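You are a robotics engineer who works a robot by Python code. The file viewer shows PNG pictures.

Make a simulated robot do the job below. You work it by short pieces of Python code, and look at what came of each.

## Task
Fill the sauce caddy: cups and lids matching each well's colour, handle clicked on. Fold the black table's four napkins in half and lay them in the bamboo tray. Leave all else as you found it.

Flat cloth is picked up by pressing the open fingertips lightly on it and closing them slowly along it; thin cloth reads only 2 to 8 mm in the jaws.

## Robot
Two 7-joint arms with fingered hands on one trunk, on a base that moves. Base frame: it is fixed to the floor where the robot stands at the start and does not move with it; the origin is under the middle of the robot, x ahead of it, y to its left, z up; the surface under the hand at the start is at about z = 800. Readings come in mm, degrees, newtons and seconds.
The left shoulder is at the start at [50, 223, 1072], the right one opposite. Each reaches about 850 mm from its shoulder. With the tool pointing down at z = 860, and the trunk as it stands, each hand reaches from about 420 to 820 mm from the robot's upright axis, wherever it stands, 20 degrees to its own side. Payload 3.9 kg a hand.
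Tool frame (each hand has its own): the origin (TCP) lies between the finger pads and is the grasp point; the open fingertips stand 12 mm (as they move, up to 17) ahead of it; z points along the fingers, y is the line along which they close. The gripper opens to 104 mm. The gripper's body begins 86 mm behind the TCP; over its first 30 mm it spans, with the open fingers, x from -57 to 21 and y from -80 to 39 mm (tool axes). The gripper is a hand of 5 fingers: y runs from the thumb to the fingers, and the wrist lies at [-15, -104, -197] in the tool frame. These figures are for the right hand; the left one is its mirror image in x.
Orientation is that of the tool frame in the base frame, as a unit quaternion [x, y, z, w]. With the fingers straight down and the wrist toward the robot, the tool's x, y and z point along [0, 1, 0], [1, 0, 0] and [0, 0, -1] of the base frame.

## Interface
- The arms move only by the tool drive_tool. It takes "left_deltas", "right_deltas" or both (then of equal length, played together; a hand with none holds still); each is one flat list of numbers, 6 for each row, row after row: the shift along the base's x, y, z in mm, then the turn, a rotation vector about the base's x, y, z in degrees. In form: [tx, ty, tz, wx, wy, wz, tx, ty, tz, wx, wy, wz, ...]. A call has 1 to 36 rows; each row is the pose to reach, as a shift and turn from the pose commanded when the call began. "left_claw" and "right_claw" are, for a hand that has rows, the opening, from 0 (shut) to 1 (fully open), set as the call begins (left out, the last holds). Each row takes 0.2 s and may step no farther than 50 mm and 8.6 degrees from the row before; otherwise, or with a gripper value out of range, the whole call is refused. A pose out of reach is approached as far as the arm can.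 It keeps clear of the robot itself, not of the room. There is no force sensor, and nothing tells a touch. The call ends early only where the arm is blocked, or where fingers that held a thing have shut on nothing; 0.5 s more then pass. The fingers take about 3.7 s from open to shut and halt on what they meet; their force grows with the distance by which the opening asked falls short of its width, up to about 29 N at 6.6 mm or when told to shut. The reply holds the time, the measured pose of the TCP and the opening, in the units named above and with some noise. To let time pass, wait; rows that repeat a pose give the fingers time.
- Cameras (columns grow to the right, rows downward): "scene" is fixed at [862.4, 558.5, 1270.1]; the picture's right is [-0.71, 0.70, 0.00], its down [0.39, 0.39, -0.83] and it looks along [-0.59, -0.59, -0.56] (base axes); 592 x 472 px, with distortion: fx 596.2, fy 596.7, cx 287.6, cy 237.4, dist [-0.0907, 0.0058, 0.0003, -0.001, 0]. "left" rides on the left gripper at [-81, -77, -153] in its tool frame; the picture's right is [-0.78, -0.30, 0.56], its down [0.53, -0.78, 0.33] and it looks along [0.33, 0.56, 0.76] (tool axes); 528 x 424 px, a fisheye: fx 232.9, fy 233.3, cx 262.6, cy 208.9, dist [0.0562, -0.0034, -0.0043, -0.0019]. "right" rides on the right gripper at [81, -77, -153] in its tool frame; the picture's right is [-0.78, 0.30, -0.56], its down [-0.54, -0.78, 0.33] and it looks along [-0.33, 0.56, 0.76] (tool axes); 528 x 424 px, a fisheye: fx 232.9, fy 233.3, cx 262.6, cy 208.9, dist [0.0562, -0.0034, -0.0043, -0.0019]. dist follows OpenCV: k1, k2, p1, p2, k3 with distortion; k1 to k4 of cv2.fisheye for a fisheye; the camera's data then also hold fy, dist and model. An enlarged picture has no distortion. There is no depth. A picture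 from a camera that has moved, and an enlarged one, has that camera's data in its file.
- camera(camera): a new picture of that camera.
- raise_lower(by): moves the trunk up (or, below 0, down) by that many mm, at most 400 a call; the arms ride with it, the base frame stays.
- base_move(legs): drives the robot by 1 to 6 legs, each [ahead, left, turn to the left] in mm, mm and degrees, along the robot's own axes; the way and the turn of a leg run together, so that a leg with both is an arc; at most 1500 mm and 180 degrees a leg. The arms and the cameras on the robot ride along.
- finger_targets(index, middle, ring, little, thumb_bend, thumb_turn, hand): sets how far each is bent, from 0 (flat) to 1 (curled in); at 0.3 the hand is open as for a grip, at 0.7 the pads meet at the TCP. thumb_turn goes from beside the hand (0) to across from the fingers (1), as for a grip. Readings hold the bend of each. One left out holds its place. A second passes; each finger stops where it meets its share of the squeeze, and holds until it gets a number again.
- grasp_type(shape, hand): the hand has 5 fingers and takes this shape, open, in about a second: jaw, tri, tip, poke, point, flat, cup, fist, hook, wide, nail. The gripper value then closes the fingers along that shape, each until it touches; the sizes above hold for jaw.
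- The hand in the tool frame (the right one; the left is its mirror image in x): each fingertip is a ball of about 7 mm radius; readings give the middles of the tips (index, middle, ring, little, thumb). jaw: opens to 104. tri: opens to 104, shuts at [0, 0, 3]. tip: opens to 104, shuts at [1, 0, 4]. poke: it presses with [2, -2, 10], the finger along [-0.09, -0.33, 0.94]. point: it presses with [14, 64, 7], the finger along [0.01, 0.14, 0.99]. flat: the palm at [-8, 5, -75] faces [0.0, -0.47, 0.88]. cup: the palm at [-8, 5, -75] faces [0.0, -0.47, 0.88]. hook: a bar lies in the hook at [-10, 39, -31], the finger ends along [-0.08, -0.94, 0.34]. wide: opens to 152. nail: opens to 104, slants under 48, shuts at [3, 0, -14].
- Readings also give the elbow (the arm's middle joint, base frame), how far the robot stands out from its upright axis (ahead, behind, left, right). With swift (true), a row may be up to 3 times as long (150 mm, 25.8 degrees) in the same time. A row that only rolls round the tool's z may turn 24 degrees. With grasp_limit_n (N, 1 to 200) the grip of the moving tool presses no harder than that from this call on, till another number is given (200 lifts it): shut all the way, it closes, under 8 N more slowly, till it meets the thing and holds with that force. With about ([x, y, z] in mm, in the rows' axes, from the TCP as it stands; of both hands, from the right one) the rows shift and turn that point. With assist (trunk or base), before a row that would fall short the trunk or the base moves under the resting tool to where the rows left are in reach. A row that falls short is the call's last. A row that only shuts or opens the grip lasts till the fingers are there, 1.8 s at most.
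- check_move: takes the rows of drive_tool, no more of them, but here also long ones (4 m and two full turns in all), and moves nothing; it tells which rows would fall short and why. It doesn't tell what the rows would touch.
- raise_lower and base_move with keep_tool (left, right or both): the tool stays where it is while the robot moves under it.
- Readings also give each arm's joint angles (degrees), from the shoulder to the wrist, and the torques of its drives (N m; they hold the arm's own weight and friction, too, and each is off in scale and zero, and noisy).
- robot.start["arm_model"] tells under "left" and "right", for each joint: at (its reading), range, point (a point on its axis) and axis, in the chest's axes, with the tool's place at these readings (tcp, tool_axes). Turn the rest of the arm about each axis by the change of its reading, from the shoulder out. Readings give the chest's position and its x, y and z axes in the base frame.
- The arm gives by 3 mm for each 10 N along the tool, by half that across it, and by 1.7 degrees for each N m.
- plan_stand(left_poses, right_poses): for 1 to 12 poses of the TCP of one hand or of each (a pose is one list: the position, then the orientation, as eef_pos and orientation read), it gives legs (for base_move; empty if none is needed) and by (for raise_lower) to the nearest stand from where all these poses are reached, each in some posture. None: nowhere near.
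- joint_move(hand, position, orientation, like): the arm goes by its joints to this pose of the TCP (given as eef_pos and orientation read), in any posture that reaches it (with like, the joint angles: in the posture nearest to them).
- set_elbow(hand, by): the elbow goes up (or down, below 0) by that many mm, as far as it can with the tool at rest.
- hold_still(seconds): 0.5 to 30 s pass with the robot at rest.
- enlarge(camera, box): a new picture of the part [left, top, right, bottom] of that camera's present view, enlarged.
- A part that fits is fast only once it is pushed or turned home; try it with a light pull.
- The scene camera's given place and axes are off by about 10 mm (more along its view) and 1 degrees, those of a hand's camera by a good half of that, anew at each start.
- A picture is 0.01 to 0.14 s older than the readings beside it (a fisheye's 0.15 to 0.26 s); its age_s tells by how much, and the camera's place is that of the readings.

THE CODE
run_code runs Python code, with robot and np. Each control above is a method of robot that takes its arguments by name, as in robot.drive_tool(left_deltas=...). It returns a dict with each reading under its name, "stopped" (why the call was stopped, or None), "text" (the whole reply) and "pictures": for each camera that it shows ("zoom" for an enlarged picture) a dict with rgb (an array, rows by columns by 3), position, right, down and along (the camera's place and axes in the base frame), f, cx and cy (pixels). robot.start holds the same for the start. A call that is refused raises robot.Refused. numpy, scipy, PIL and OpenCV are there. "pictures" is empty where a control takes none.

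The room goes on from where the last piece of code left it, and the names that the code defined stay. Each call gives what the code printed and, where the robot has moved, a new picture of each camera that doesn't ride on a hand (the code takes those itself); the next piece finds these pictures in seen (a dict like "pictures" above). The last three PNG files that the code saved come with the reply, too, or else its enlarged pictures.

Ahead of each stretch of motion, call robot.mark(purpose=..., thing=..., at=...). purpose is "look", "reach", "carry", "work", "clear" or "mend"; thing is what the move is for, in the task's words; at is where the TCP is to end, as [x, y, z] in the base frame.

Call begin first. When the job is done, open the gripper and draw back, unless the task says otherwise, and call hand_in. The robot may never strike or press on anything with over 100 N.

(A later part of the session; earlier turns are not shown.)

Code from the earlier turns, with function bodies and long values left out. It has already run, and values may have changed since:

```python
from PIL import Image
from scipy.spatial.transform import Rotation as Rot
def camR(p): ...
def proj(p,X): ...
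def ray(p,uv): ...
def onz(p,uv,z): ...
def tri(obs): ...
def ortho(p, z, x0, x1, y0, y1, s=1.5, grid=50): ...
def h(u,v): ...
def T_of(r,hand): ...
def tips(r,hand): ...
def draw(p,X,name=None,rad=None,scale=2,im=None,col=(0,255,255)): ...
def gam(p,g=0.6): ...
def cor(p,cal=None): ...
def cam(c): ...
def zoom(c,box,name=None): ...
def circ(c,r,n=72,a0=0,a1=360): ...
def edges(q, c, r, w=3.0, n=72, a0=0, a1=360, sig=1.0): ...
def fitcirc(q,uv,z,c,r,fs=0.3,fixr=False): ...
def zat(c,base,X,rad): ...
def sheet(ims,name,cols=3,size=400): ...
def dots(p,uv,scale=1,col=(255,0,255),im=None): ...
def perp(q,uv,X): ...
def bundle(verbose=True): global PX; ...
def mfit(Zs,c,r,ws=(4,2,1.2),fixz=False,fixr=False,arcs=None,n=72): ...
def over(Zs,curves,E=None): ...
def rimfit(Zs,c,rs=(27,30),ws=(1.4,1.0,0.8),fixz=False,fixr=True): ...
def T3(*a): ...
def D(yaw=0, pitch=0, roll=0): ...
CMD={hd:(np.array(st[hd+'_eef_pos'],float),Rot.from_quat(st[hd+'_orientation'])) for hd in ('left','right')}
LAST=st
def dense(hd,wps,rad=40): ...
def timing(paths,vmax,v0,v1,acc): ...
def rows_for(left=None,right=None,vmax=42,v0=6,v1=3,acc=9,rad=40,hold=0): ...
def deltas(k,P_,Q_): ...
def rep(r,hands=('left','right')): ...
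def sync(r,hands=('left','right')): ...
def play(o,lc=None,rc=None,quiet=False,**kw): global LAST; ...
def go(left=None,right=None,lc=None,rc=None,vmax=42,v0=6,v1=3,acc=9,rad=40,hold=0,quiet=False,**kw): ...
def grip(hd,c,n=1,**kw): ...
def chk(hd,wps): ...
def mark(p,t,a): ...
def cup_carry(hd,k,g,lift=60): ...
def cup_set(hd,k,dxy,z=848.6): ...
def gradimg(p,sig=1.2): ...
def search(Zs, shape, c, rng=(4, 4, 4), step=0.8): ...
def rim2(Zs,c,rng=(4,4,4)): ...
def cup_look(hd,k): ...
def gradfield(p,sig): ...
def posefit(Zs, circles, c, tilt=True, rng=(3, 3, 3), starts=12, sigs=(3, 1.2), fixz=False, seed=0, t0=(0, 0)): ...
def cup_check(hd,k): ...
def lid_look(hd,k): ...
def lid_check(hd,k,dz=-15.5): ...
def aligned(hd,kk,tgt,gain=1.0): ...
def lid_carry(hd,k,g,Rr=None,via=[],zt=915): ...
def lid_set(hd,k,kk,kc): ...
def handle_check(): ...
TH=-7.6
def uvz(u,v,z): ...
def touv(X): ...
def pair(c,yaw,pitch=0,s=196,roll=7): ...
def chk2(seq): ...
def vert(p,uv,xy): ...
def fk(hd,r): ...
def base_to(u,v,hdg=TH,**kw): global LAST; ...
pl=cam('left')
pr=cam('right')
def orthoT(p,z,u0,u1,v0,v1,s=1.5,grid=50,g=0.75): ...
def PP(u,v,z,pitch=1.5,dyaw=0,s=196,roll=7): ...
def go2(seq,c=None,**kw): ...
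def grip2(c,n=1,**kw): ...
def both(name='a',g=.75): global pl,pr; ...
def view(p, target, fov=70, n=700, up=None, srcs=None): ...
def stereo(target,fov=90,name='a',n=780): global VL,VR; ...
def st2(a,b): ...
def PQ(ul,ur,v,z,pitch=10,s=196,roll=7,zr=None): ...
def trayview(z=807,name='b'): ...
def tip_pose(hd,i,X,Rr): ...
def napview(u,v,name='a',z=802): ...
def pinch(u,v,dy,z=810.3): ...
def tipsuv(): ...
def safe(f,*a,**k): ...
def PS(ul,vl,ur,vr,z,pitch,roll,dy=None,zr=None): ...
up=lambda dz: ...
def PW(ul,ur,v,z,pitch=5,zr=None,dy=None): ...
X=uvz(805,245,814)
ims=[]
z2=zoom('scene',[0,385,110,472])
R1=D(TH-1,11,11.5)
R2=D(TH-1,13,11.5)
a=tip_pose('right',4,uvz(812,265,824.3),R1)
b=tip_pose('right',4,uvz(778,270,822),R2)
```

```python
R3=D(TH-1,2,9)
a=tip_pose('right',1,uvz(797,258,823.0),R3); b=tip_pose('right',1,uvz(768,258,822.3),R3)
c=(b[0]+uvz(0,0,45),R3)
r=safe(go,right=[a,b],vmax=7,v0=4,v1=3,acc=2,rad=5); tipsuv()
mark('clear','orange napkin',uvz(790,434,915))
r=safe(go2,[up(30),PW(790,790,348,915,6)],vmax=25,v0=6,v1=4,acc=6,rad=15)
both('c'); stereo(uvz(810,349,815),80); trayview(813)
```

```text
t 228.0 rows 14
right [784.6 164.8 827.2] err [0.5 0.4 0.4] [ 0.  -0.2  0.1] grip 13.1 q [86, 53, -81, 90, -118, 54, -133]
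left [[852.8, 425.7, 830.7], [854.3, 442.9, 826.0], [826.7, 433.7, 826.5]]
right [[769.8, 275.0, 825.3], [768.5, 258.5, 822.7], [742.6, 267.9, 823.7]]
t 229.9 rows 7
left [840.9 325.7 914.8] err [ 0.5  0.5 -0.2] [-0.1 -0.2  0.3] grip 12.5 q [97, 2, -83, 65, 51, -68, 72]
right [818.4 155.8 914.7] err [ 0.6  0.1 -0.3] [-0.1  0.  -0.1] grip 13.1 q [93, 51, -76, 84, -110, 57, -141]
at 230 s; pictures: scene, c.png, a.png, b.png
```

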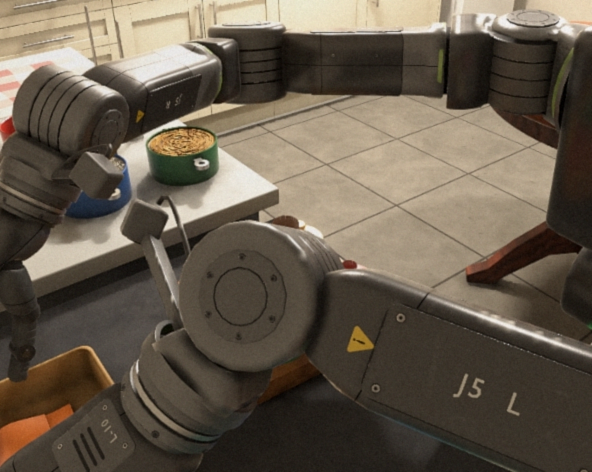

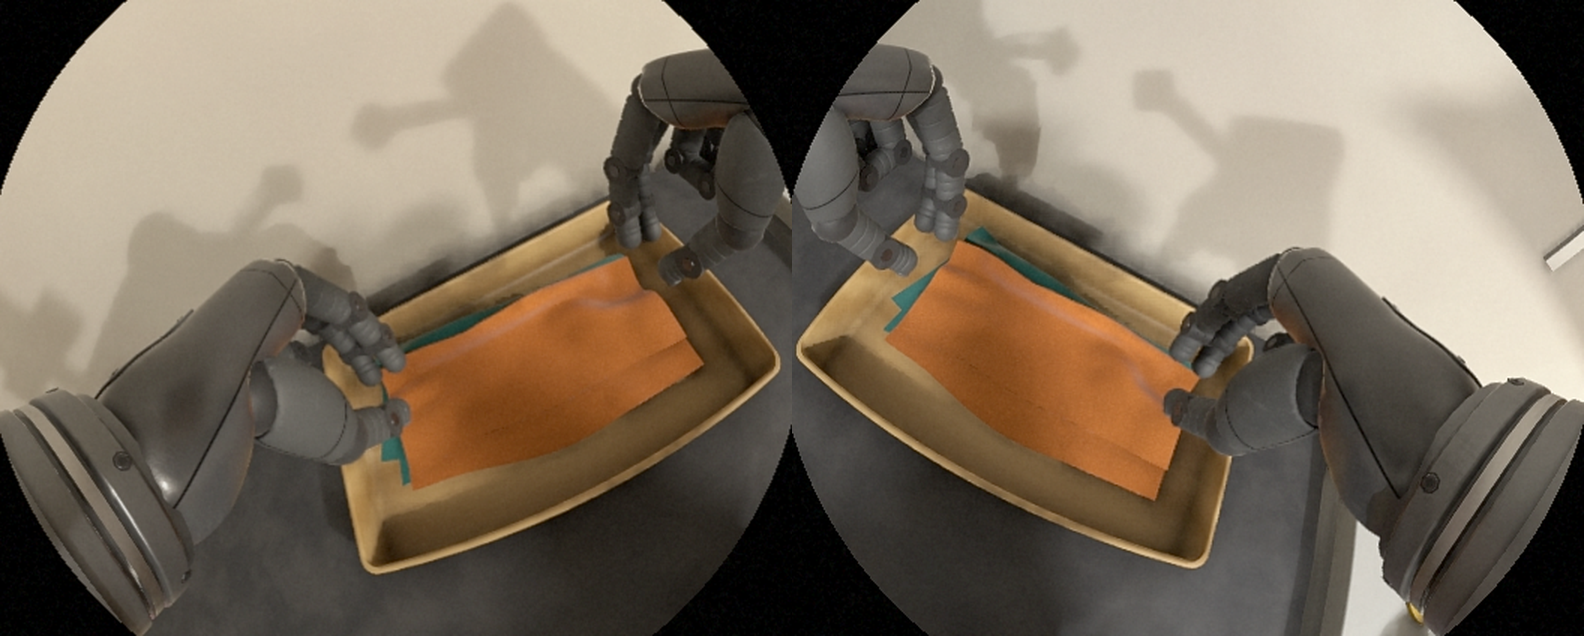

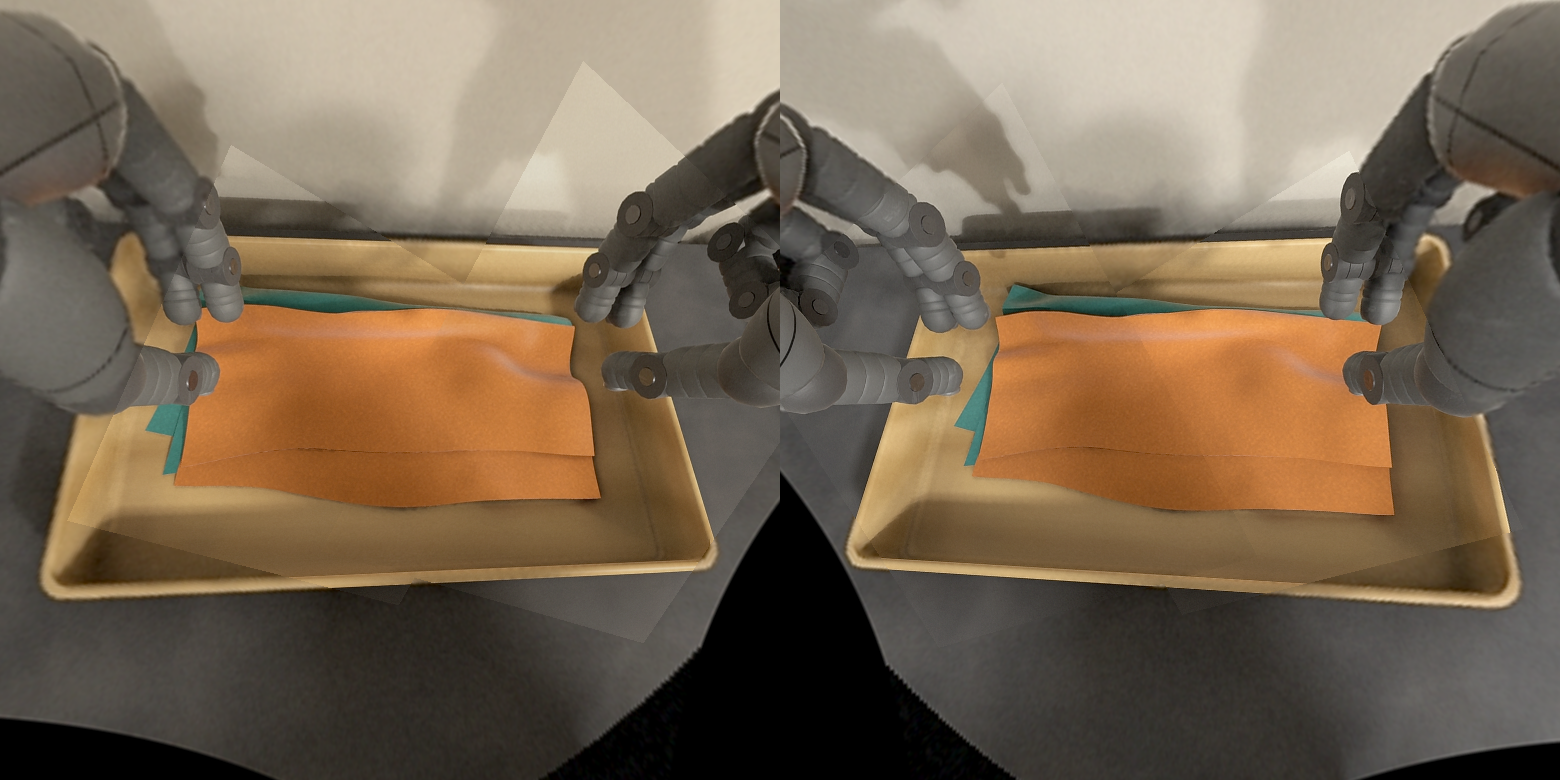

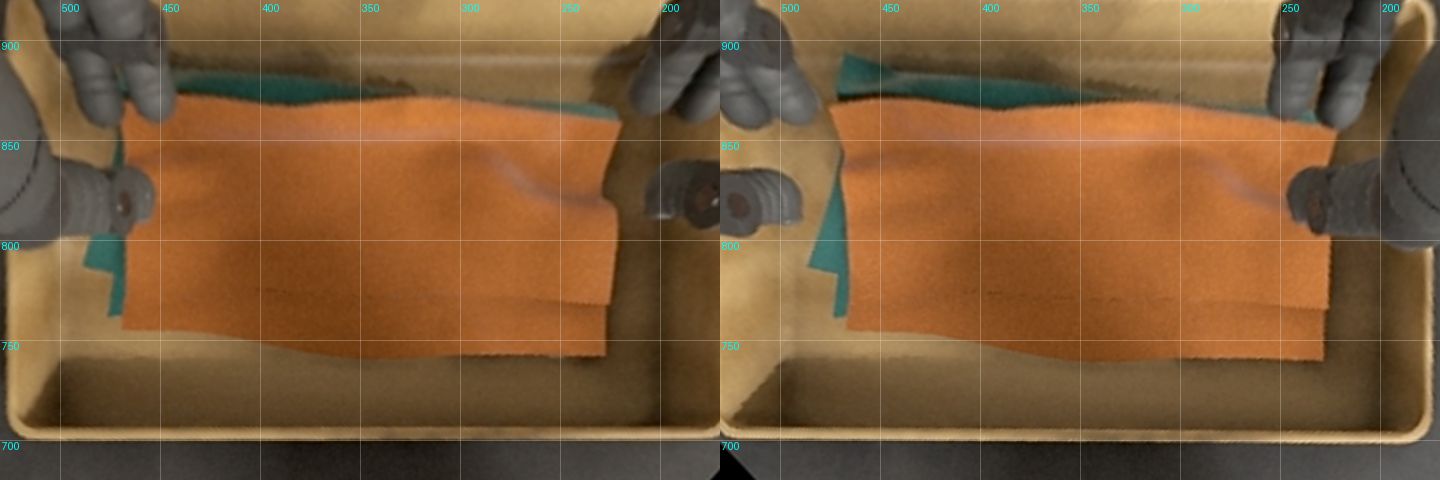

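```python
NAP='beige'
mark('reach','beige napkin',uvz(506,806,811))
r=base_to(58,560); sync(r)
SEP=190; ROLL=8
print(chk2([PW(506,494,709,875,1.2),PW(506,494,709,809,1.2)]))
r=go2([PW(560,552,650,905,3),PW(506,494,709,868,1.2)],0.55,rad=50)
print(touv(r['left_elbow']),r['left_elbow'][2],touv(r['right_elbow']),r['right_elbow'][2],r['left_fingertips'],r['right_fingertips'])
both('c'); napview(500,709)
```

```text
leg [-69.7  24.2   0. ] now [133.5, 546.9, -7.9] [ 60.  559.8] t 231.6
left [776.1 358.  913.9] err [ 0.6  3.5 -1.1] [-0.1 -0.   0.5] grip 12.5 q [97, 2, -83, 65, 51, -68, 72]
right [753.8 187.8 914.5] err [ 1.8  2.6 -0.5] [-0.1  0.2  0.1] grip 13.1 q [93, 51, -76, 84, -110, 57, -141]
every row is in reach
t 235.8 rows 14
left [607.1 729.7 868.6] err [-0.8 -0.1  0.6] [ 0.1 -0.4  0. ] grip 56.6 q [88, 75, -80, 132, 59, -64, 62]
right [570.2 544.4 868.6] err [-0.7  0.9  0.6] [-0.3 -0.   0.2] grip 56.6 q [92, 13, -86, 117, -134, 98, -75]
[ 214.33345615 1092.94792629] 1053.0 [431.55430758 281.54907141] 1035.0 [[-7.8, 35.6, 4.2], [9.3, 35.7, 4.1], [24.9, -6.9, -54.9], [36.6, -8.0, -62.0], [0.5, -36.5, 3.2]] [[9.1, 35.7, 4.0], [-8.7, 35.0, 3.9], [-24.6, -7.0, -55.2], [-35.8, -7.4, -61.9], [-0.1, -36.6, 3.0]]
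at 236 s; pictures: scene, c.png, a.png
```

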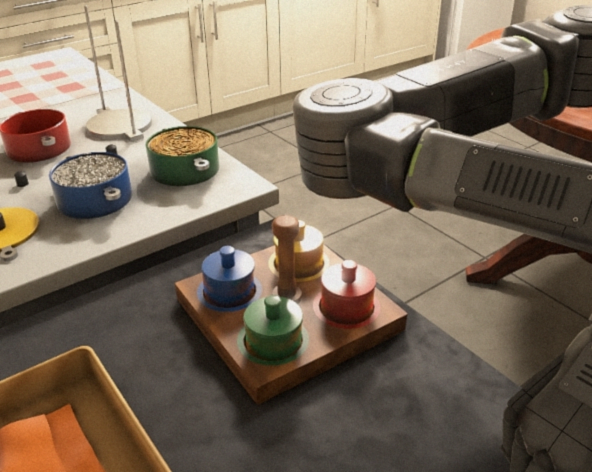

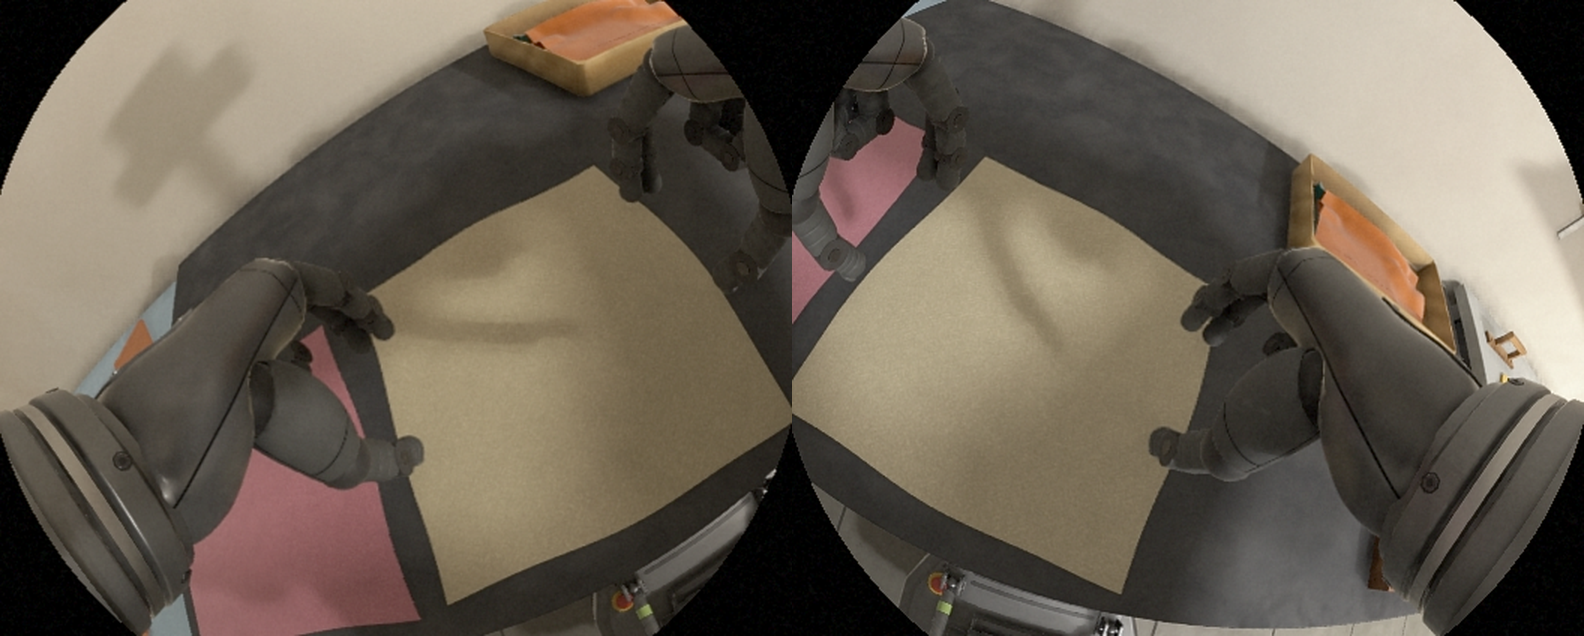

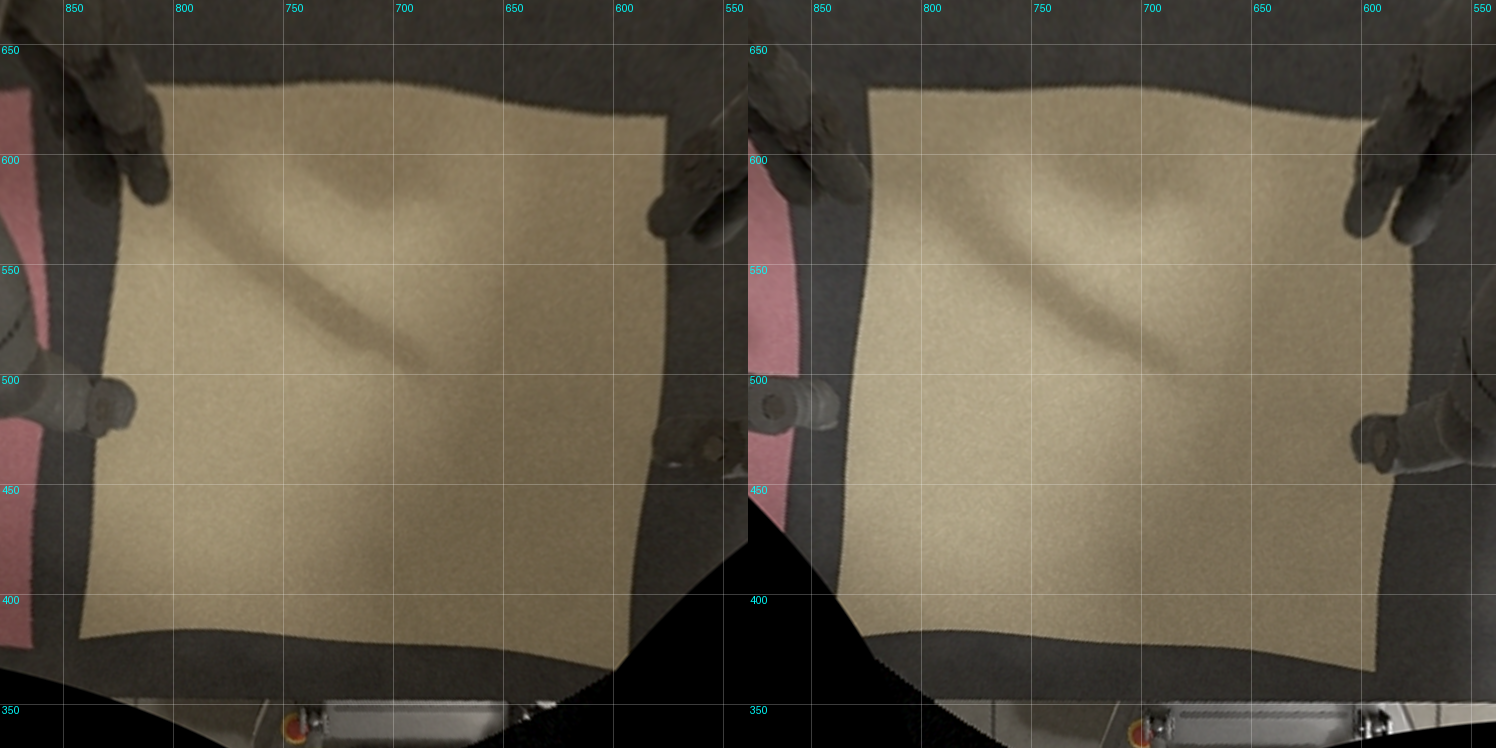

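```python
print(CMD)
print({k:v for k,v in LAST.items() if k not in('pictures','text')})
both('c')
napview(500,705)
```

```text
{'left': (array([607.86411699, 729.82756397, 868.        ]), Rotation.from_matrix(array([[ 0.19556055,  0.98066847, -0.00674029],
                            [ 0.97077053, -0.19455276, -0.14054825],
                            [-0.13914258,  0.02094242, -0.99005089]]))), 'right': (array([570.89098465, 543.45968185, 868.        ]), Rotation.from_matrix(array([[ 0.18984274,  0.98066847,  0.04742461],
                            [ 0.97190487, -0.19455276,  0.13247697],
                            [ 0.13914258,  0.02094242, -0.99005089]])))}
{'stopped': None, 'clock': 235.8, 'left_eef_pos': [607.1, 729.7, 868.6], 'left_orientation': [0.771, 0.632, -0.044, 0.054], 'left_grip_width': 56.6, 'left_shape': 'tri', 'left_bend': [0.48, 0.48, 0.95, 0.96, 0.48, 1.0], 'left_fingertips': [[-7.8, 35.6, 4.2], [9.3, 35.7, 4.1], [24.9, -6.9, -54.9], [36.6, -8.0, -62.0], [0.5, -36.5, 3.2]], 'left_joint angles': [87.6, 75.0, -80.1, 131.9, 58.7, -63.9, 62.3], 'left_joint torques': [8.6, 2.65, 7.1, -0.04, -0.66, 0.48, 0.12], 'left_elbow': [357.0, 1055.0, 1053.0], 'right_eef_pos': [570.2, 544.4, 868.6], 'right_orientation': [0.769, 0.635, 0.059, -0.034], 'right_grip_width': 56.6, 'right_shape': 'tri', 'right_bend': [0.49, 0.48, 0.95, 0.96, 0.48, 1.0], 'right_fingertips': [[9.1, 35.7, 4.0], [-8.7, 35.0, 3.9], [-24.6, -7.0, -55.2], [-35.8, -7.4, -61.9], [-0.1, -36.6, 3.0]], 'right_joint angles': [91.9, 12.9, -85.9, 117.0, -133.5, 98.5, -75.4], 'right_joint torques': [12.22, -0.62, 6.65, -0.33, -0.73, 0.08, 0.51], 'right_elbow': [465.0, 222.0, 1035.0], "left joints allow a turn about the tool's z of": [220.0, -110.0], "right joints allow a turn about the tool's z of": [270.0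, -70.0], 'trunk travel left (down, up)': [-191.0, 200.0], 'robot x, y, heading': [133.6, 546.9, -7.9], 'stands out': [510.0, 420.0, 600.0, 340.0], 'chest position': [145.8, 546.0, 1074.2], 'chest axes': [[0.9805, -0.1338, -0.1443], [0.1349, 0.9909, -0.0016], [0.1432, -0.0179, 0.9895]]}
at 236 s; pictures: c.png, a.png
```

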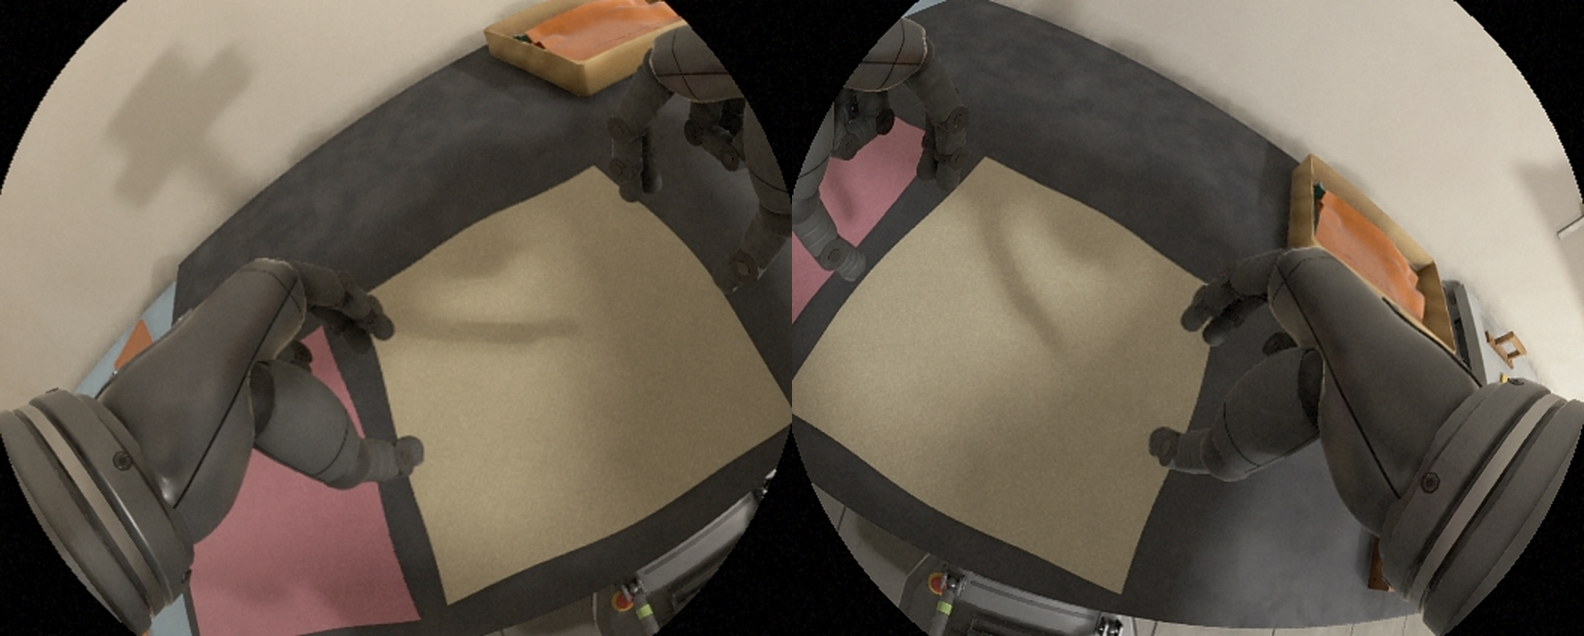

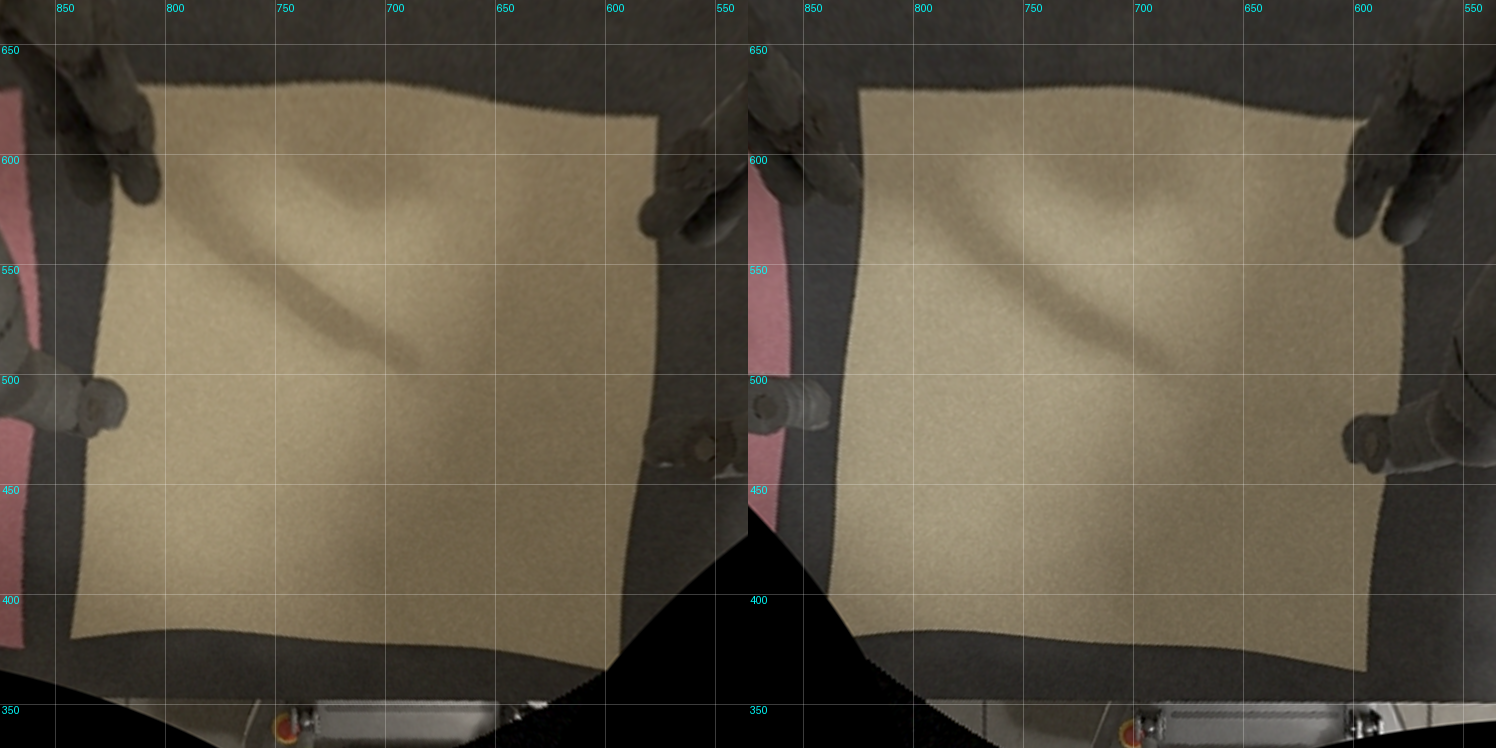

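```python
s=cam('scene')
Image.fromarray(s['rgb']).resize((1184,944),Image.LANCZOS).save('a.png')
print(chk2([PW(506,494,709,811,1.2)]))
tipsuv()
```

```text
every row is in reach
left [[540.3, 793.1, 866.5], [541.6, 810.0, 864.3], [468.9, 805.9, 864.4]]
right [[529.4, 622.5, 866.7], [527.8, 604.9, 864.4], [456.7, 617.5, 864.8]]
at 236 s; pictures: scene, a.png
```

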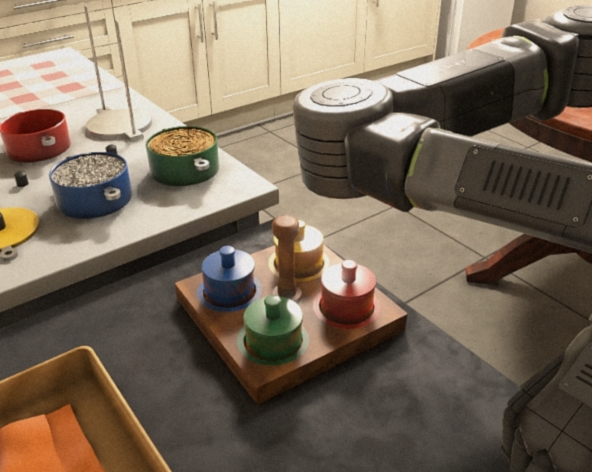

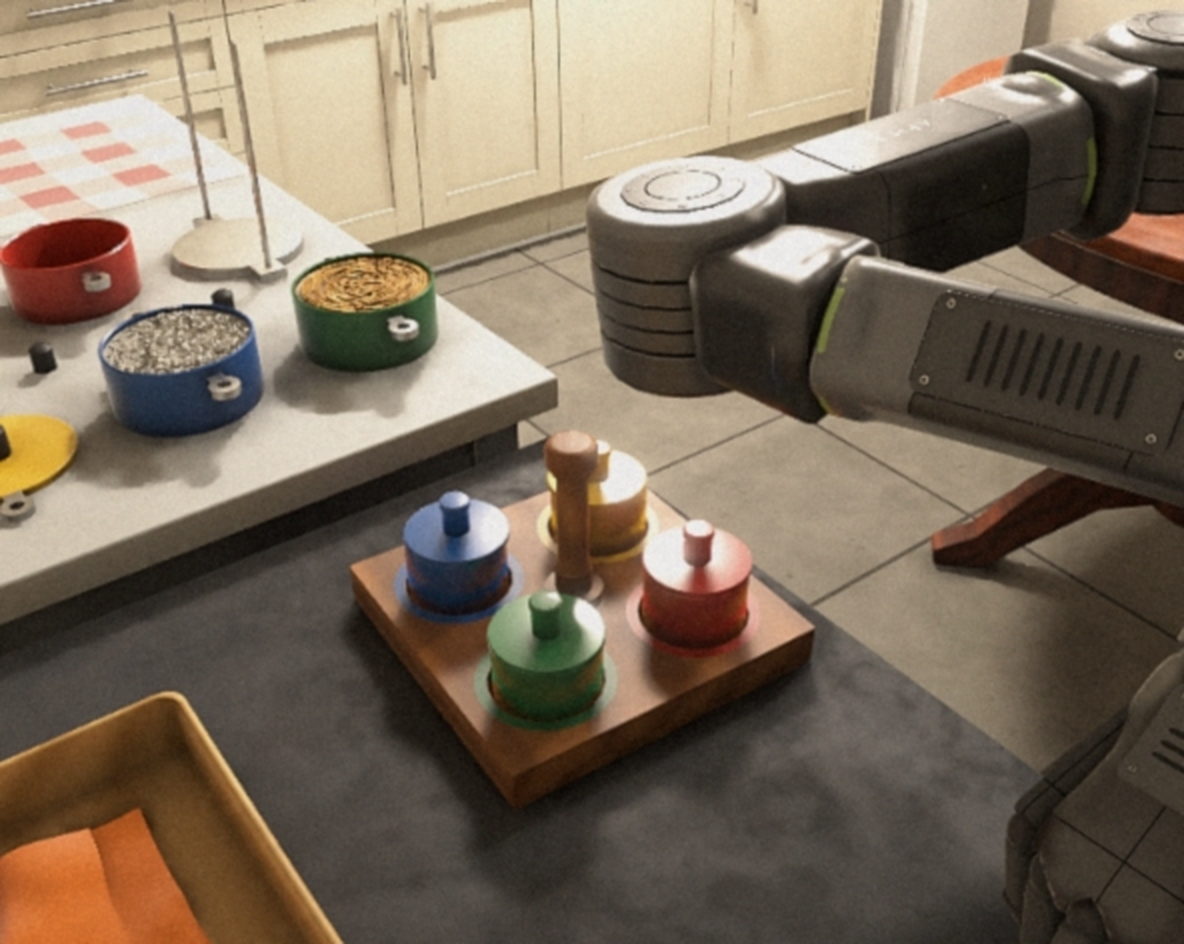

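```python
tgt=PW(506,494,709,810.6,1.5)
mark('reach','beige napkin',tgt[1][0])
r=go2([PW(506,494,709,832,1.3)],v1=8)
print(r['right_elbow'],r['left_elbow'])
if r['right_elbow'][2]>1008:
    r=go2([tgt],v0=8,v1=2)
    print(r['right_elbow']); tipsuv()
both('c'); napview(500,705)
```

```text
t 236.8 rows 3
left [607.1 729.4 832.3] err [-0.8 -0.4  0.3] [-0.  -0.1  0.1] grip 56.6 q [82, 74, -82, 131, 52, -60, 65]
right [570.2 544.  832.3] err [-0.7  0.5  0.3] [-0.3  0.1  0.2] grip 56.6 q [89, 13, -90, 116, -138, 96, -74]
[462.0, 220.0, 1016.0] [357.0, 1054.0, 1043.0]
t 237.7 rows 3
left [607.7 729.8 813.4] err [-0.2 -0.   2.8] [-0.  -0.1  0.1] grip 56.8 q [84, 74, -87, 130, 48, -57, 67]
right [570.3 544.4 812.7] err [-0.6  0.9  2.1] [ 0.1 -0.   0.1] grip 56.4 q [87, 13, -92, 116, -141, 94, -73]
[460.0, 219.0, 1005.0]
left [[540.9, 793.3, 811.3], [542.1, 810.2, 809.0], [469.5, 806.0, 809.1]]
right [[529.6, 622.4, 811.0], [527.8, 604.8, 808.5], [456.9, 617.6, 808.8]]
at 238 s; pictures: scene, c.png, a.png
```

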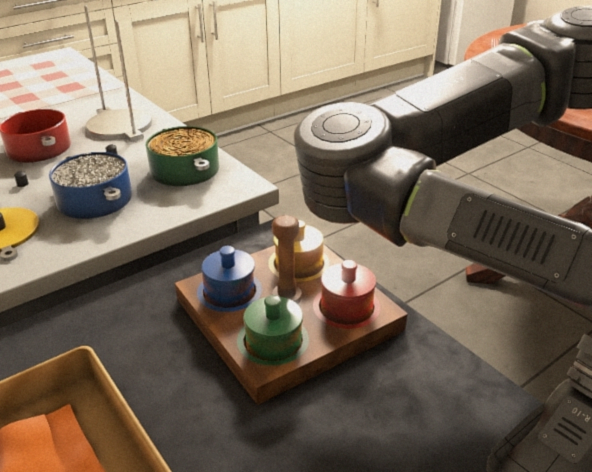

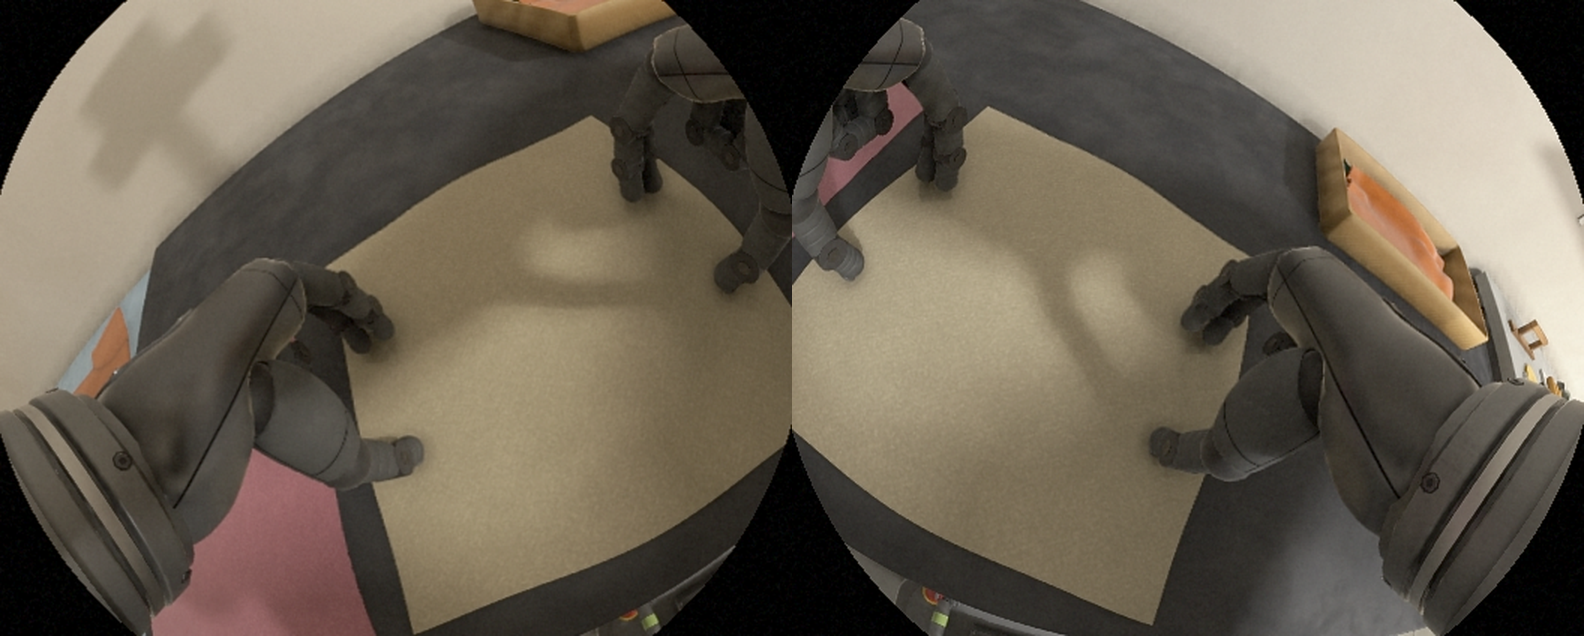

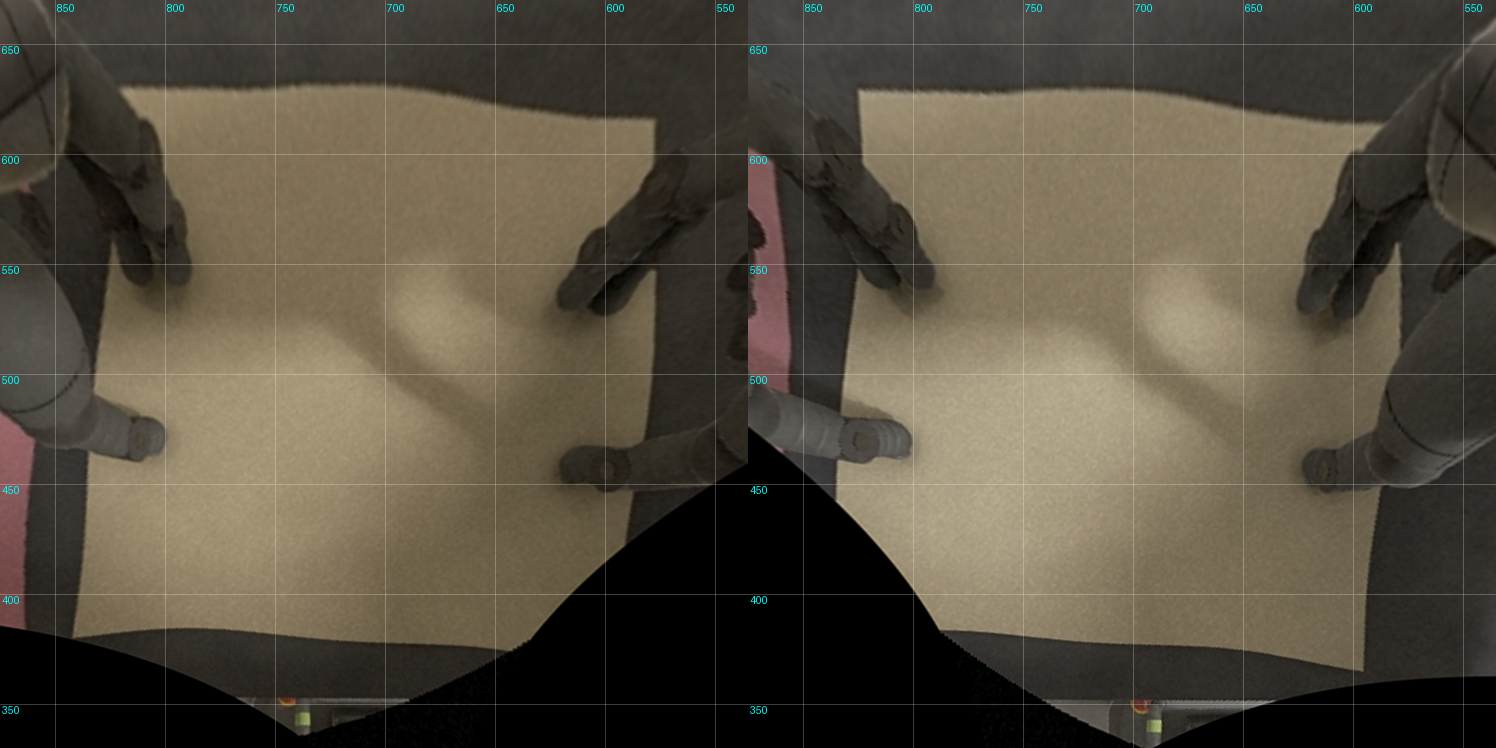

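```python
mark('work','beige napkin',PW(506,494,709,809.5,1.5)[1][0])
def closeramp(seqf,n=11,c=0,**kw):
    S=[seqf(t) for t in np.linspace(0,1,n+1)[1:]]
    o={hd:(np.array([s[i][0] for s in S]),Rot.concatenate([s[i][1] for s in S])) for i,hd in enumerate(('left','right'))}
    return play(o,c,c,**kw)
r=safe(closeramp,lambda t:PW(506,494,709,810.6-1.0*min(1,t*1.5),1.5,zr=810.6-1.5*min(1,t*1.5)),11,0,grasp_limit_n=22)
tipsuv()
both('c'); napview(500,705)
```

```text
t 243.7 rows 11
left [608.  729.6 812.3] err [ 0.1 -0.2  2.7] [ 0.1 -0.2  0.1] grip 0.0 q [83, 74, -87, 130, 48, -57, 67]
right [570.1 544.  810.3] err [-0.8  0.5  1.2] [-0.  -0.   0.2] grip 0.0 q [87, 13, -92, 116, -141, 94, -73]
left [[501.4, 796.2, 812.3], [501.3, 813.5, 810.3], [495.5, 803.0, 811.3]]
right [[491.9, 623.2, 809.2], [485.7, 605.9, 808.6], [484.4, 615.9, 809.5]]
at 244 s; pictures: scene, c.png, a.png
```

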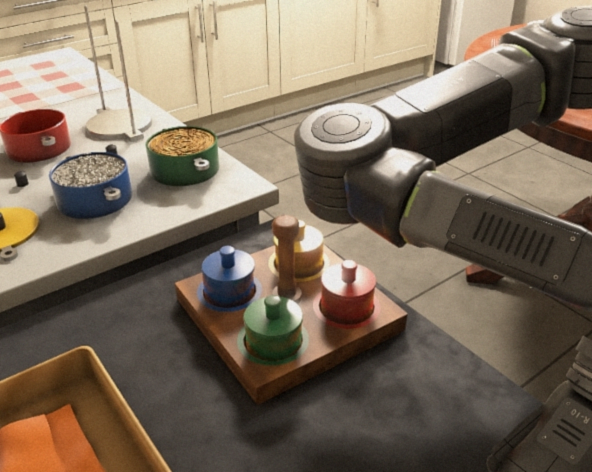

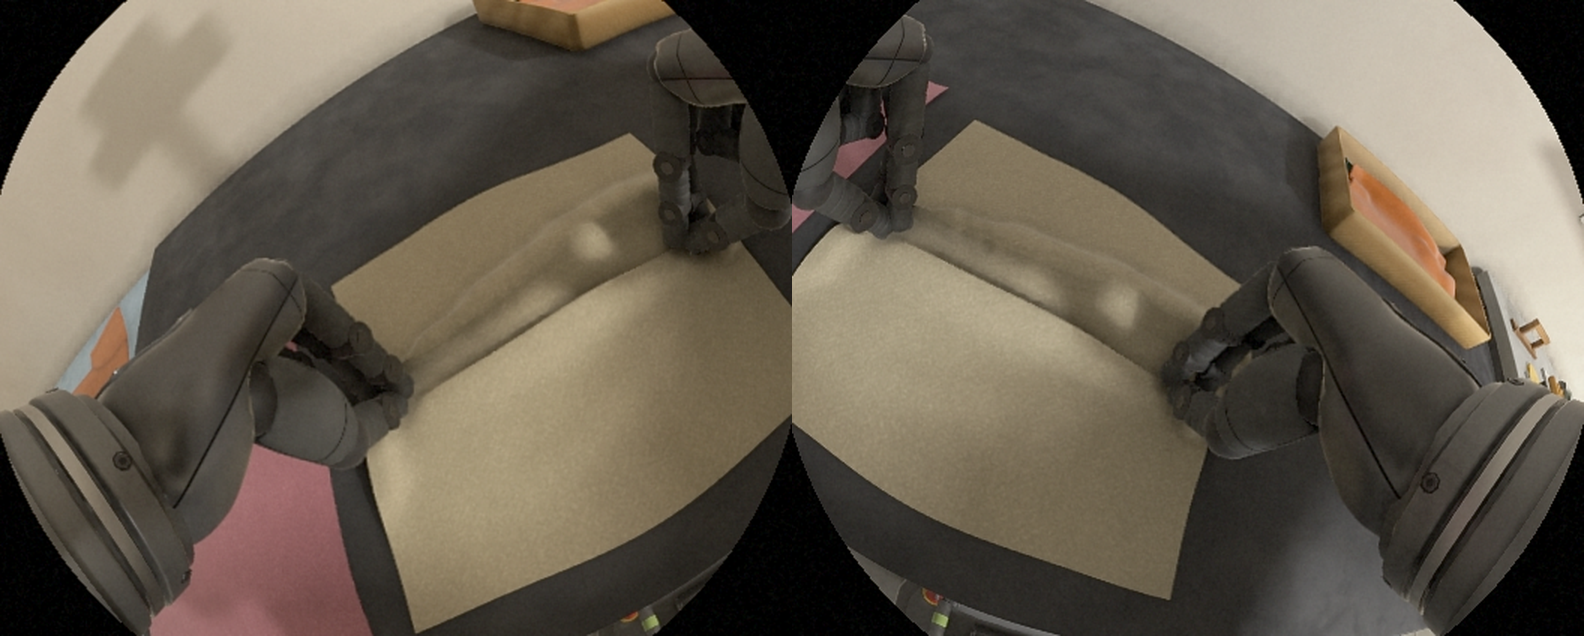

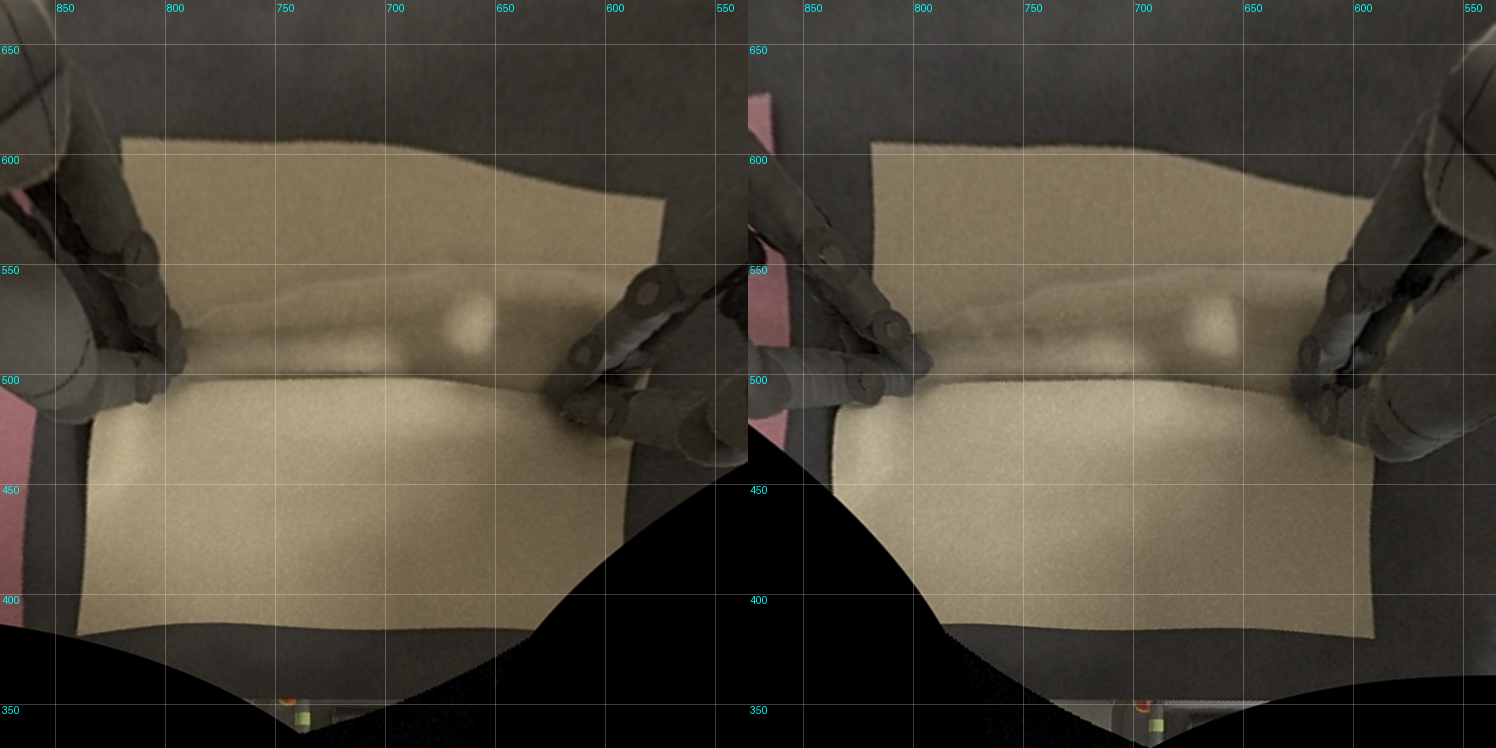

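```python
stereo(uvz(505,705,815),70,'a')
z1=zoom('left',[215,200,335,320]); z2=zoom('right',[195,200,315,320])
z3=zoom('left',[410,100,510,200]); z4=zoom('right',[15,90,115,190])
o=Image.new('RGB',(1400,1400))
for i,z in enumerate((z1,z2,z4,z3)):
    o.paste(Image.fromarray(gam(z,.6)['rgb']).resize((700,700),Image.LANCZOS),(700*(i%2),700*(i//2)))
o.save('b.png')
print(LAST['left_fingertips'],LAST['right_fingertips'],LAST['left_bend'],LAST['right_bend'])
print(LAST['text'])
```

```text
[[-7.6, -4.3, 0.9], [9.7, -5.5, 0.5], [25.8, -5.2, -64.6], [36.6, -5.4, -71.3], [-1.1, -10.6, 0.9]] [[8.3, -1.8, 2.2], [-9.3, -7.0, 0.2], [-25.0, -4.2, -66.0], [-37.0, -5.5, -70.2], [0.7, -8.8, 0.7]] [0.72, 0.73, 1.0, 1.0, 0.64, 1.0] [0.71, 0.74, 1.0, 1.0, 0.64, 1.0]
clock: 243.7
left_eef_pos: [608.0, 729.6, 812.3]
left_orientation: [0.771, 0.633, -0.044, 0.055]
left_grip_width: 0.0
left_shape: tri
left_bend: [0.72, 0.73, 1.0, 1.0, 0.64, 1.0]
left_fingertips: [[-7.6, -4.3, 0.9], [9.7, -5.5, 0.5], [25.8, -5.2, -64.6], [36.6, -5.4, -71.3], [-1.1, -10.6, 0.9]]
left_joint angles: [83.4, 74.3, -87.4, 130.4, 48.0, -57.0, 66.8]
left_joint torques: [7.21, 2.72, 5.11, 0.72, -0.27, 0.0, 0.09]
left_elbow: [359.0, 1053.0, 1041.0]
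right_eef_pos: [570.1, 544.0, 810.3]
right_orientation: [0.769, 0.635, 0.062, -0.034]
right_grip_width: 0.0
right_shape: tri
right_bend: [0.71, 0.74, 1.0, 1.0, 0.64, 1.0]
right_fingertips: [[8.3, -1.8, 2.2], [-9.3, -7.0, 0.2], [-25.0, -4.2, -66.0], [-37.0, -5.5, -70.2], [0.7, -8.8, 0.7]]
right_joint angles: [87.0, 13.4, -92.3, 115.9, -141.2, 94.0, -73.0]
right_joint torques: [12.4, -1.08, 6.39, -0.12, -0.66, 0.02, 0.4]
right_elbow: [460.0, 219.0, 1004.0]
left joints allow a turn about the tool's z of: [220.0, -110.0]
right joints allow a turn about the tool's z of: [270.0, -80.0]
trunk travel left (down, up): [-191.0, 200.0]
robot x, y, heading: [133.6, 546.9, -7.9]
stands out: [490.0, 420.0, 600.0, 340.0]
chest position: [145.8, 545.7, 1073.0]
chest axes: [[0.9803, -0.1337, -0.1455], [0.135, 0.9908, -0.0013], [0.1444, -0.0183, 0.9894]]
at 244 s; pictures: a.png, b.png
```

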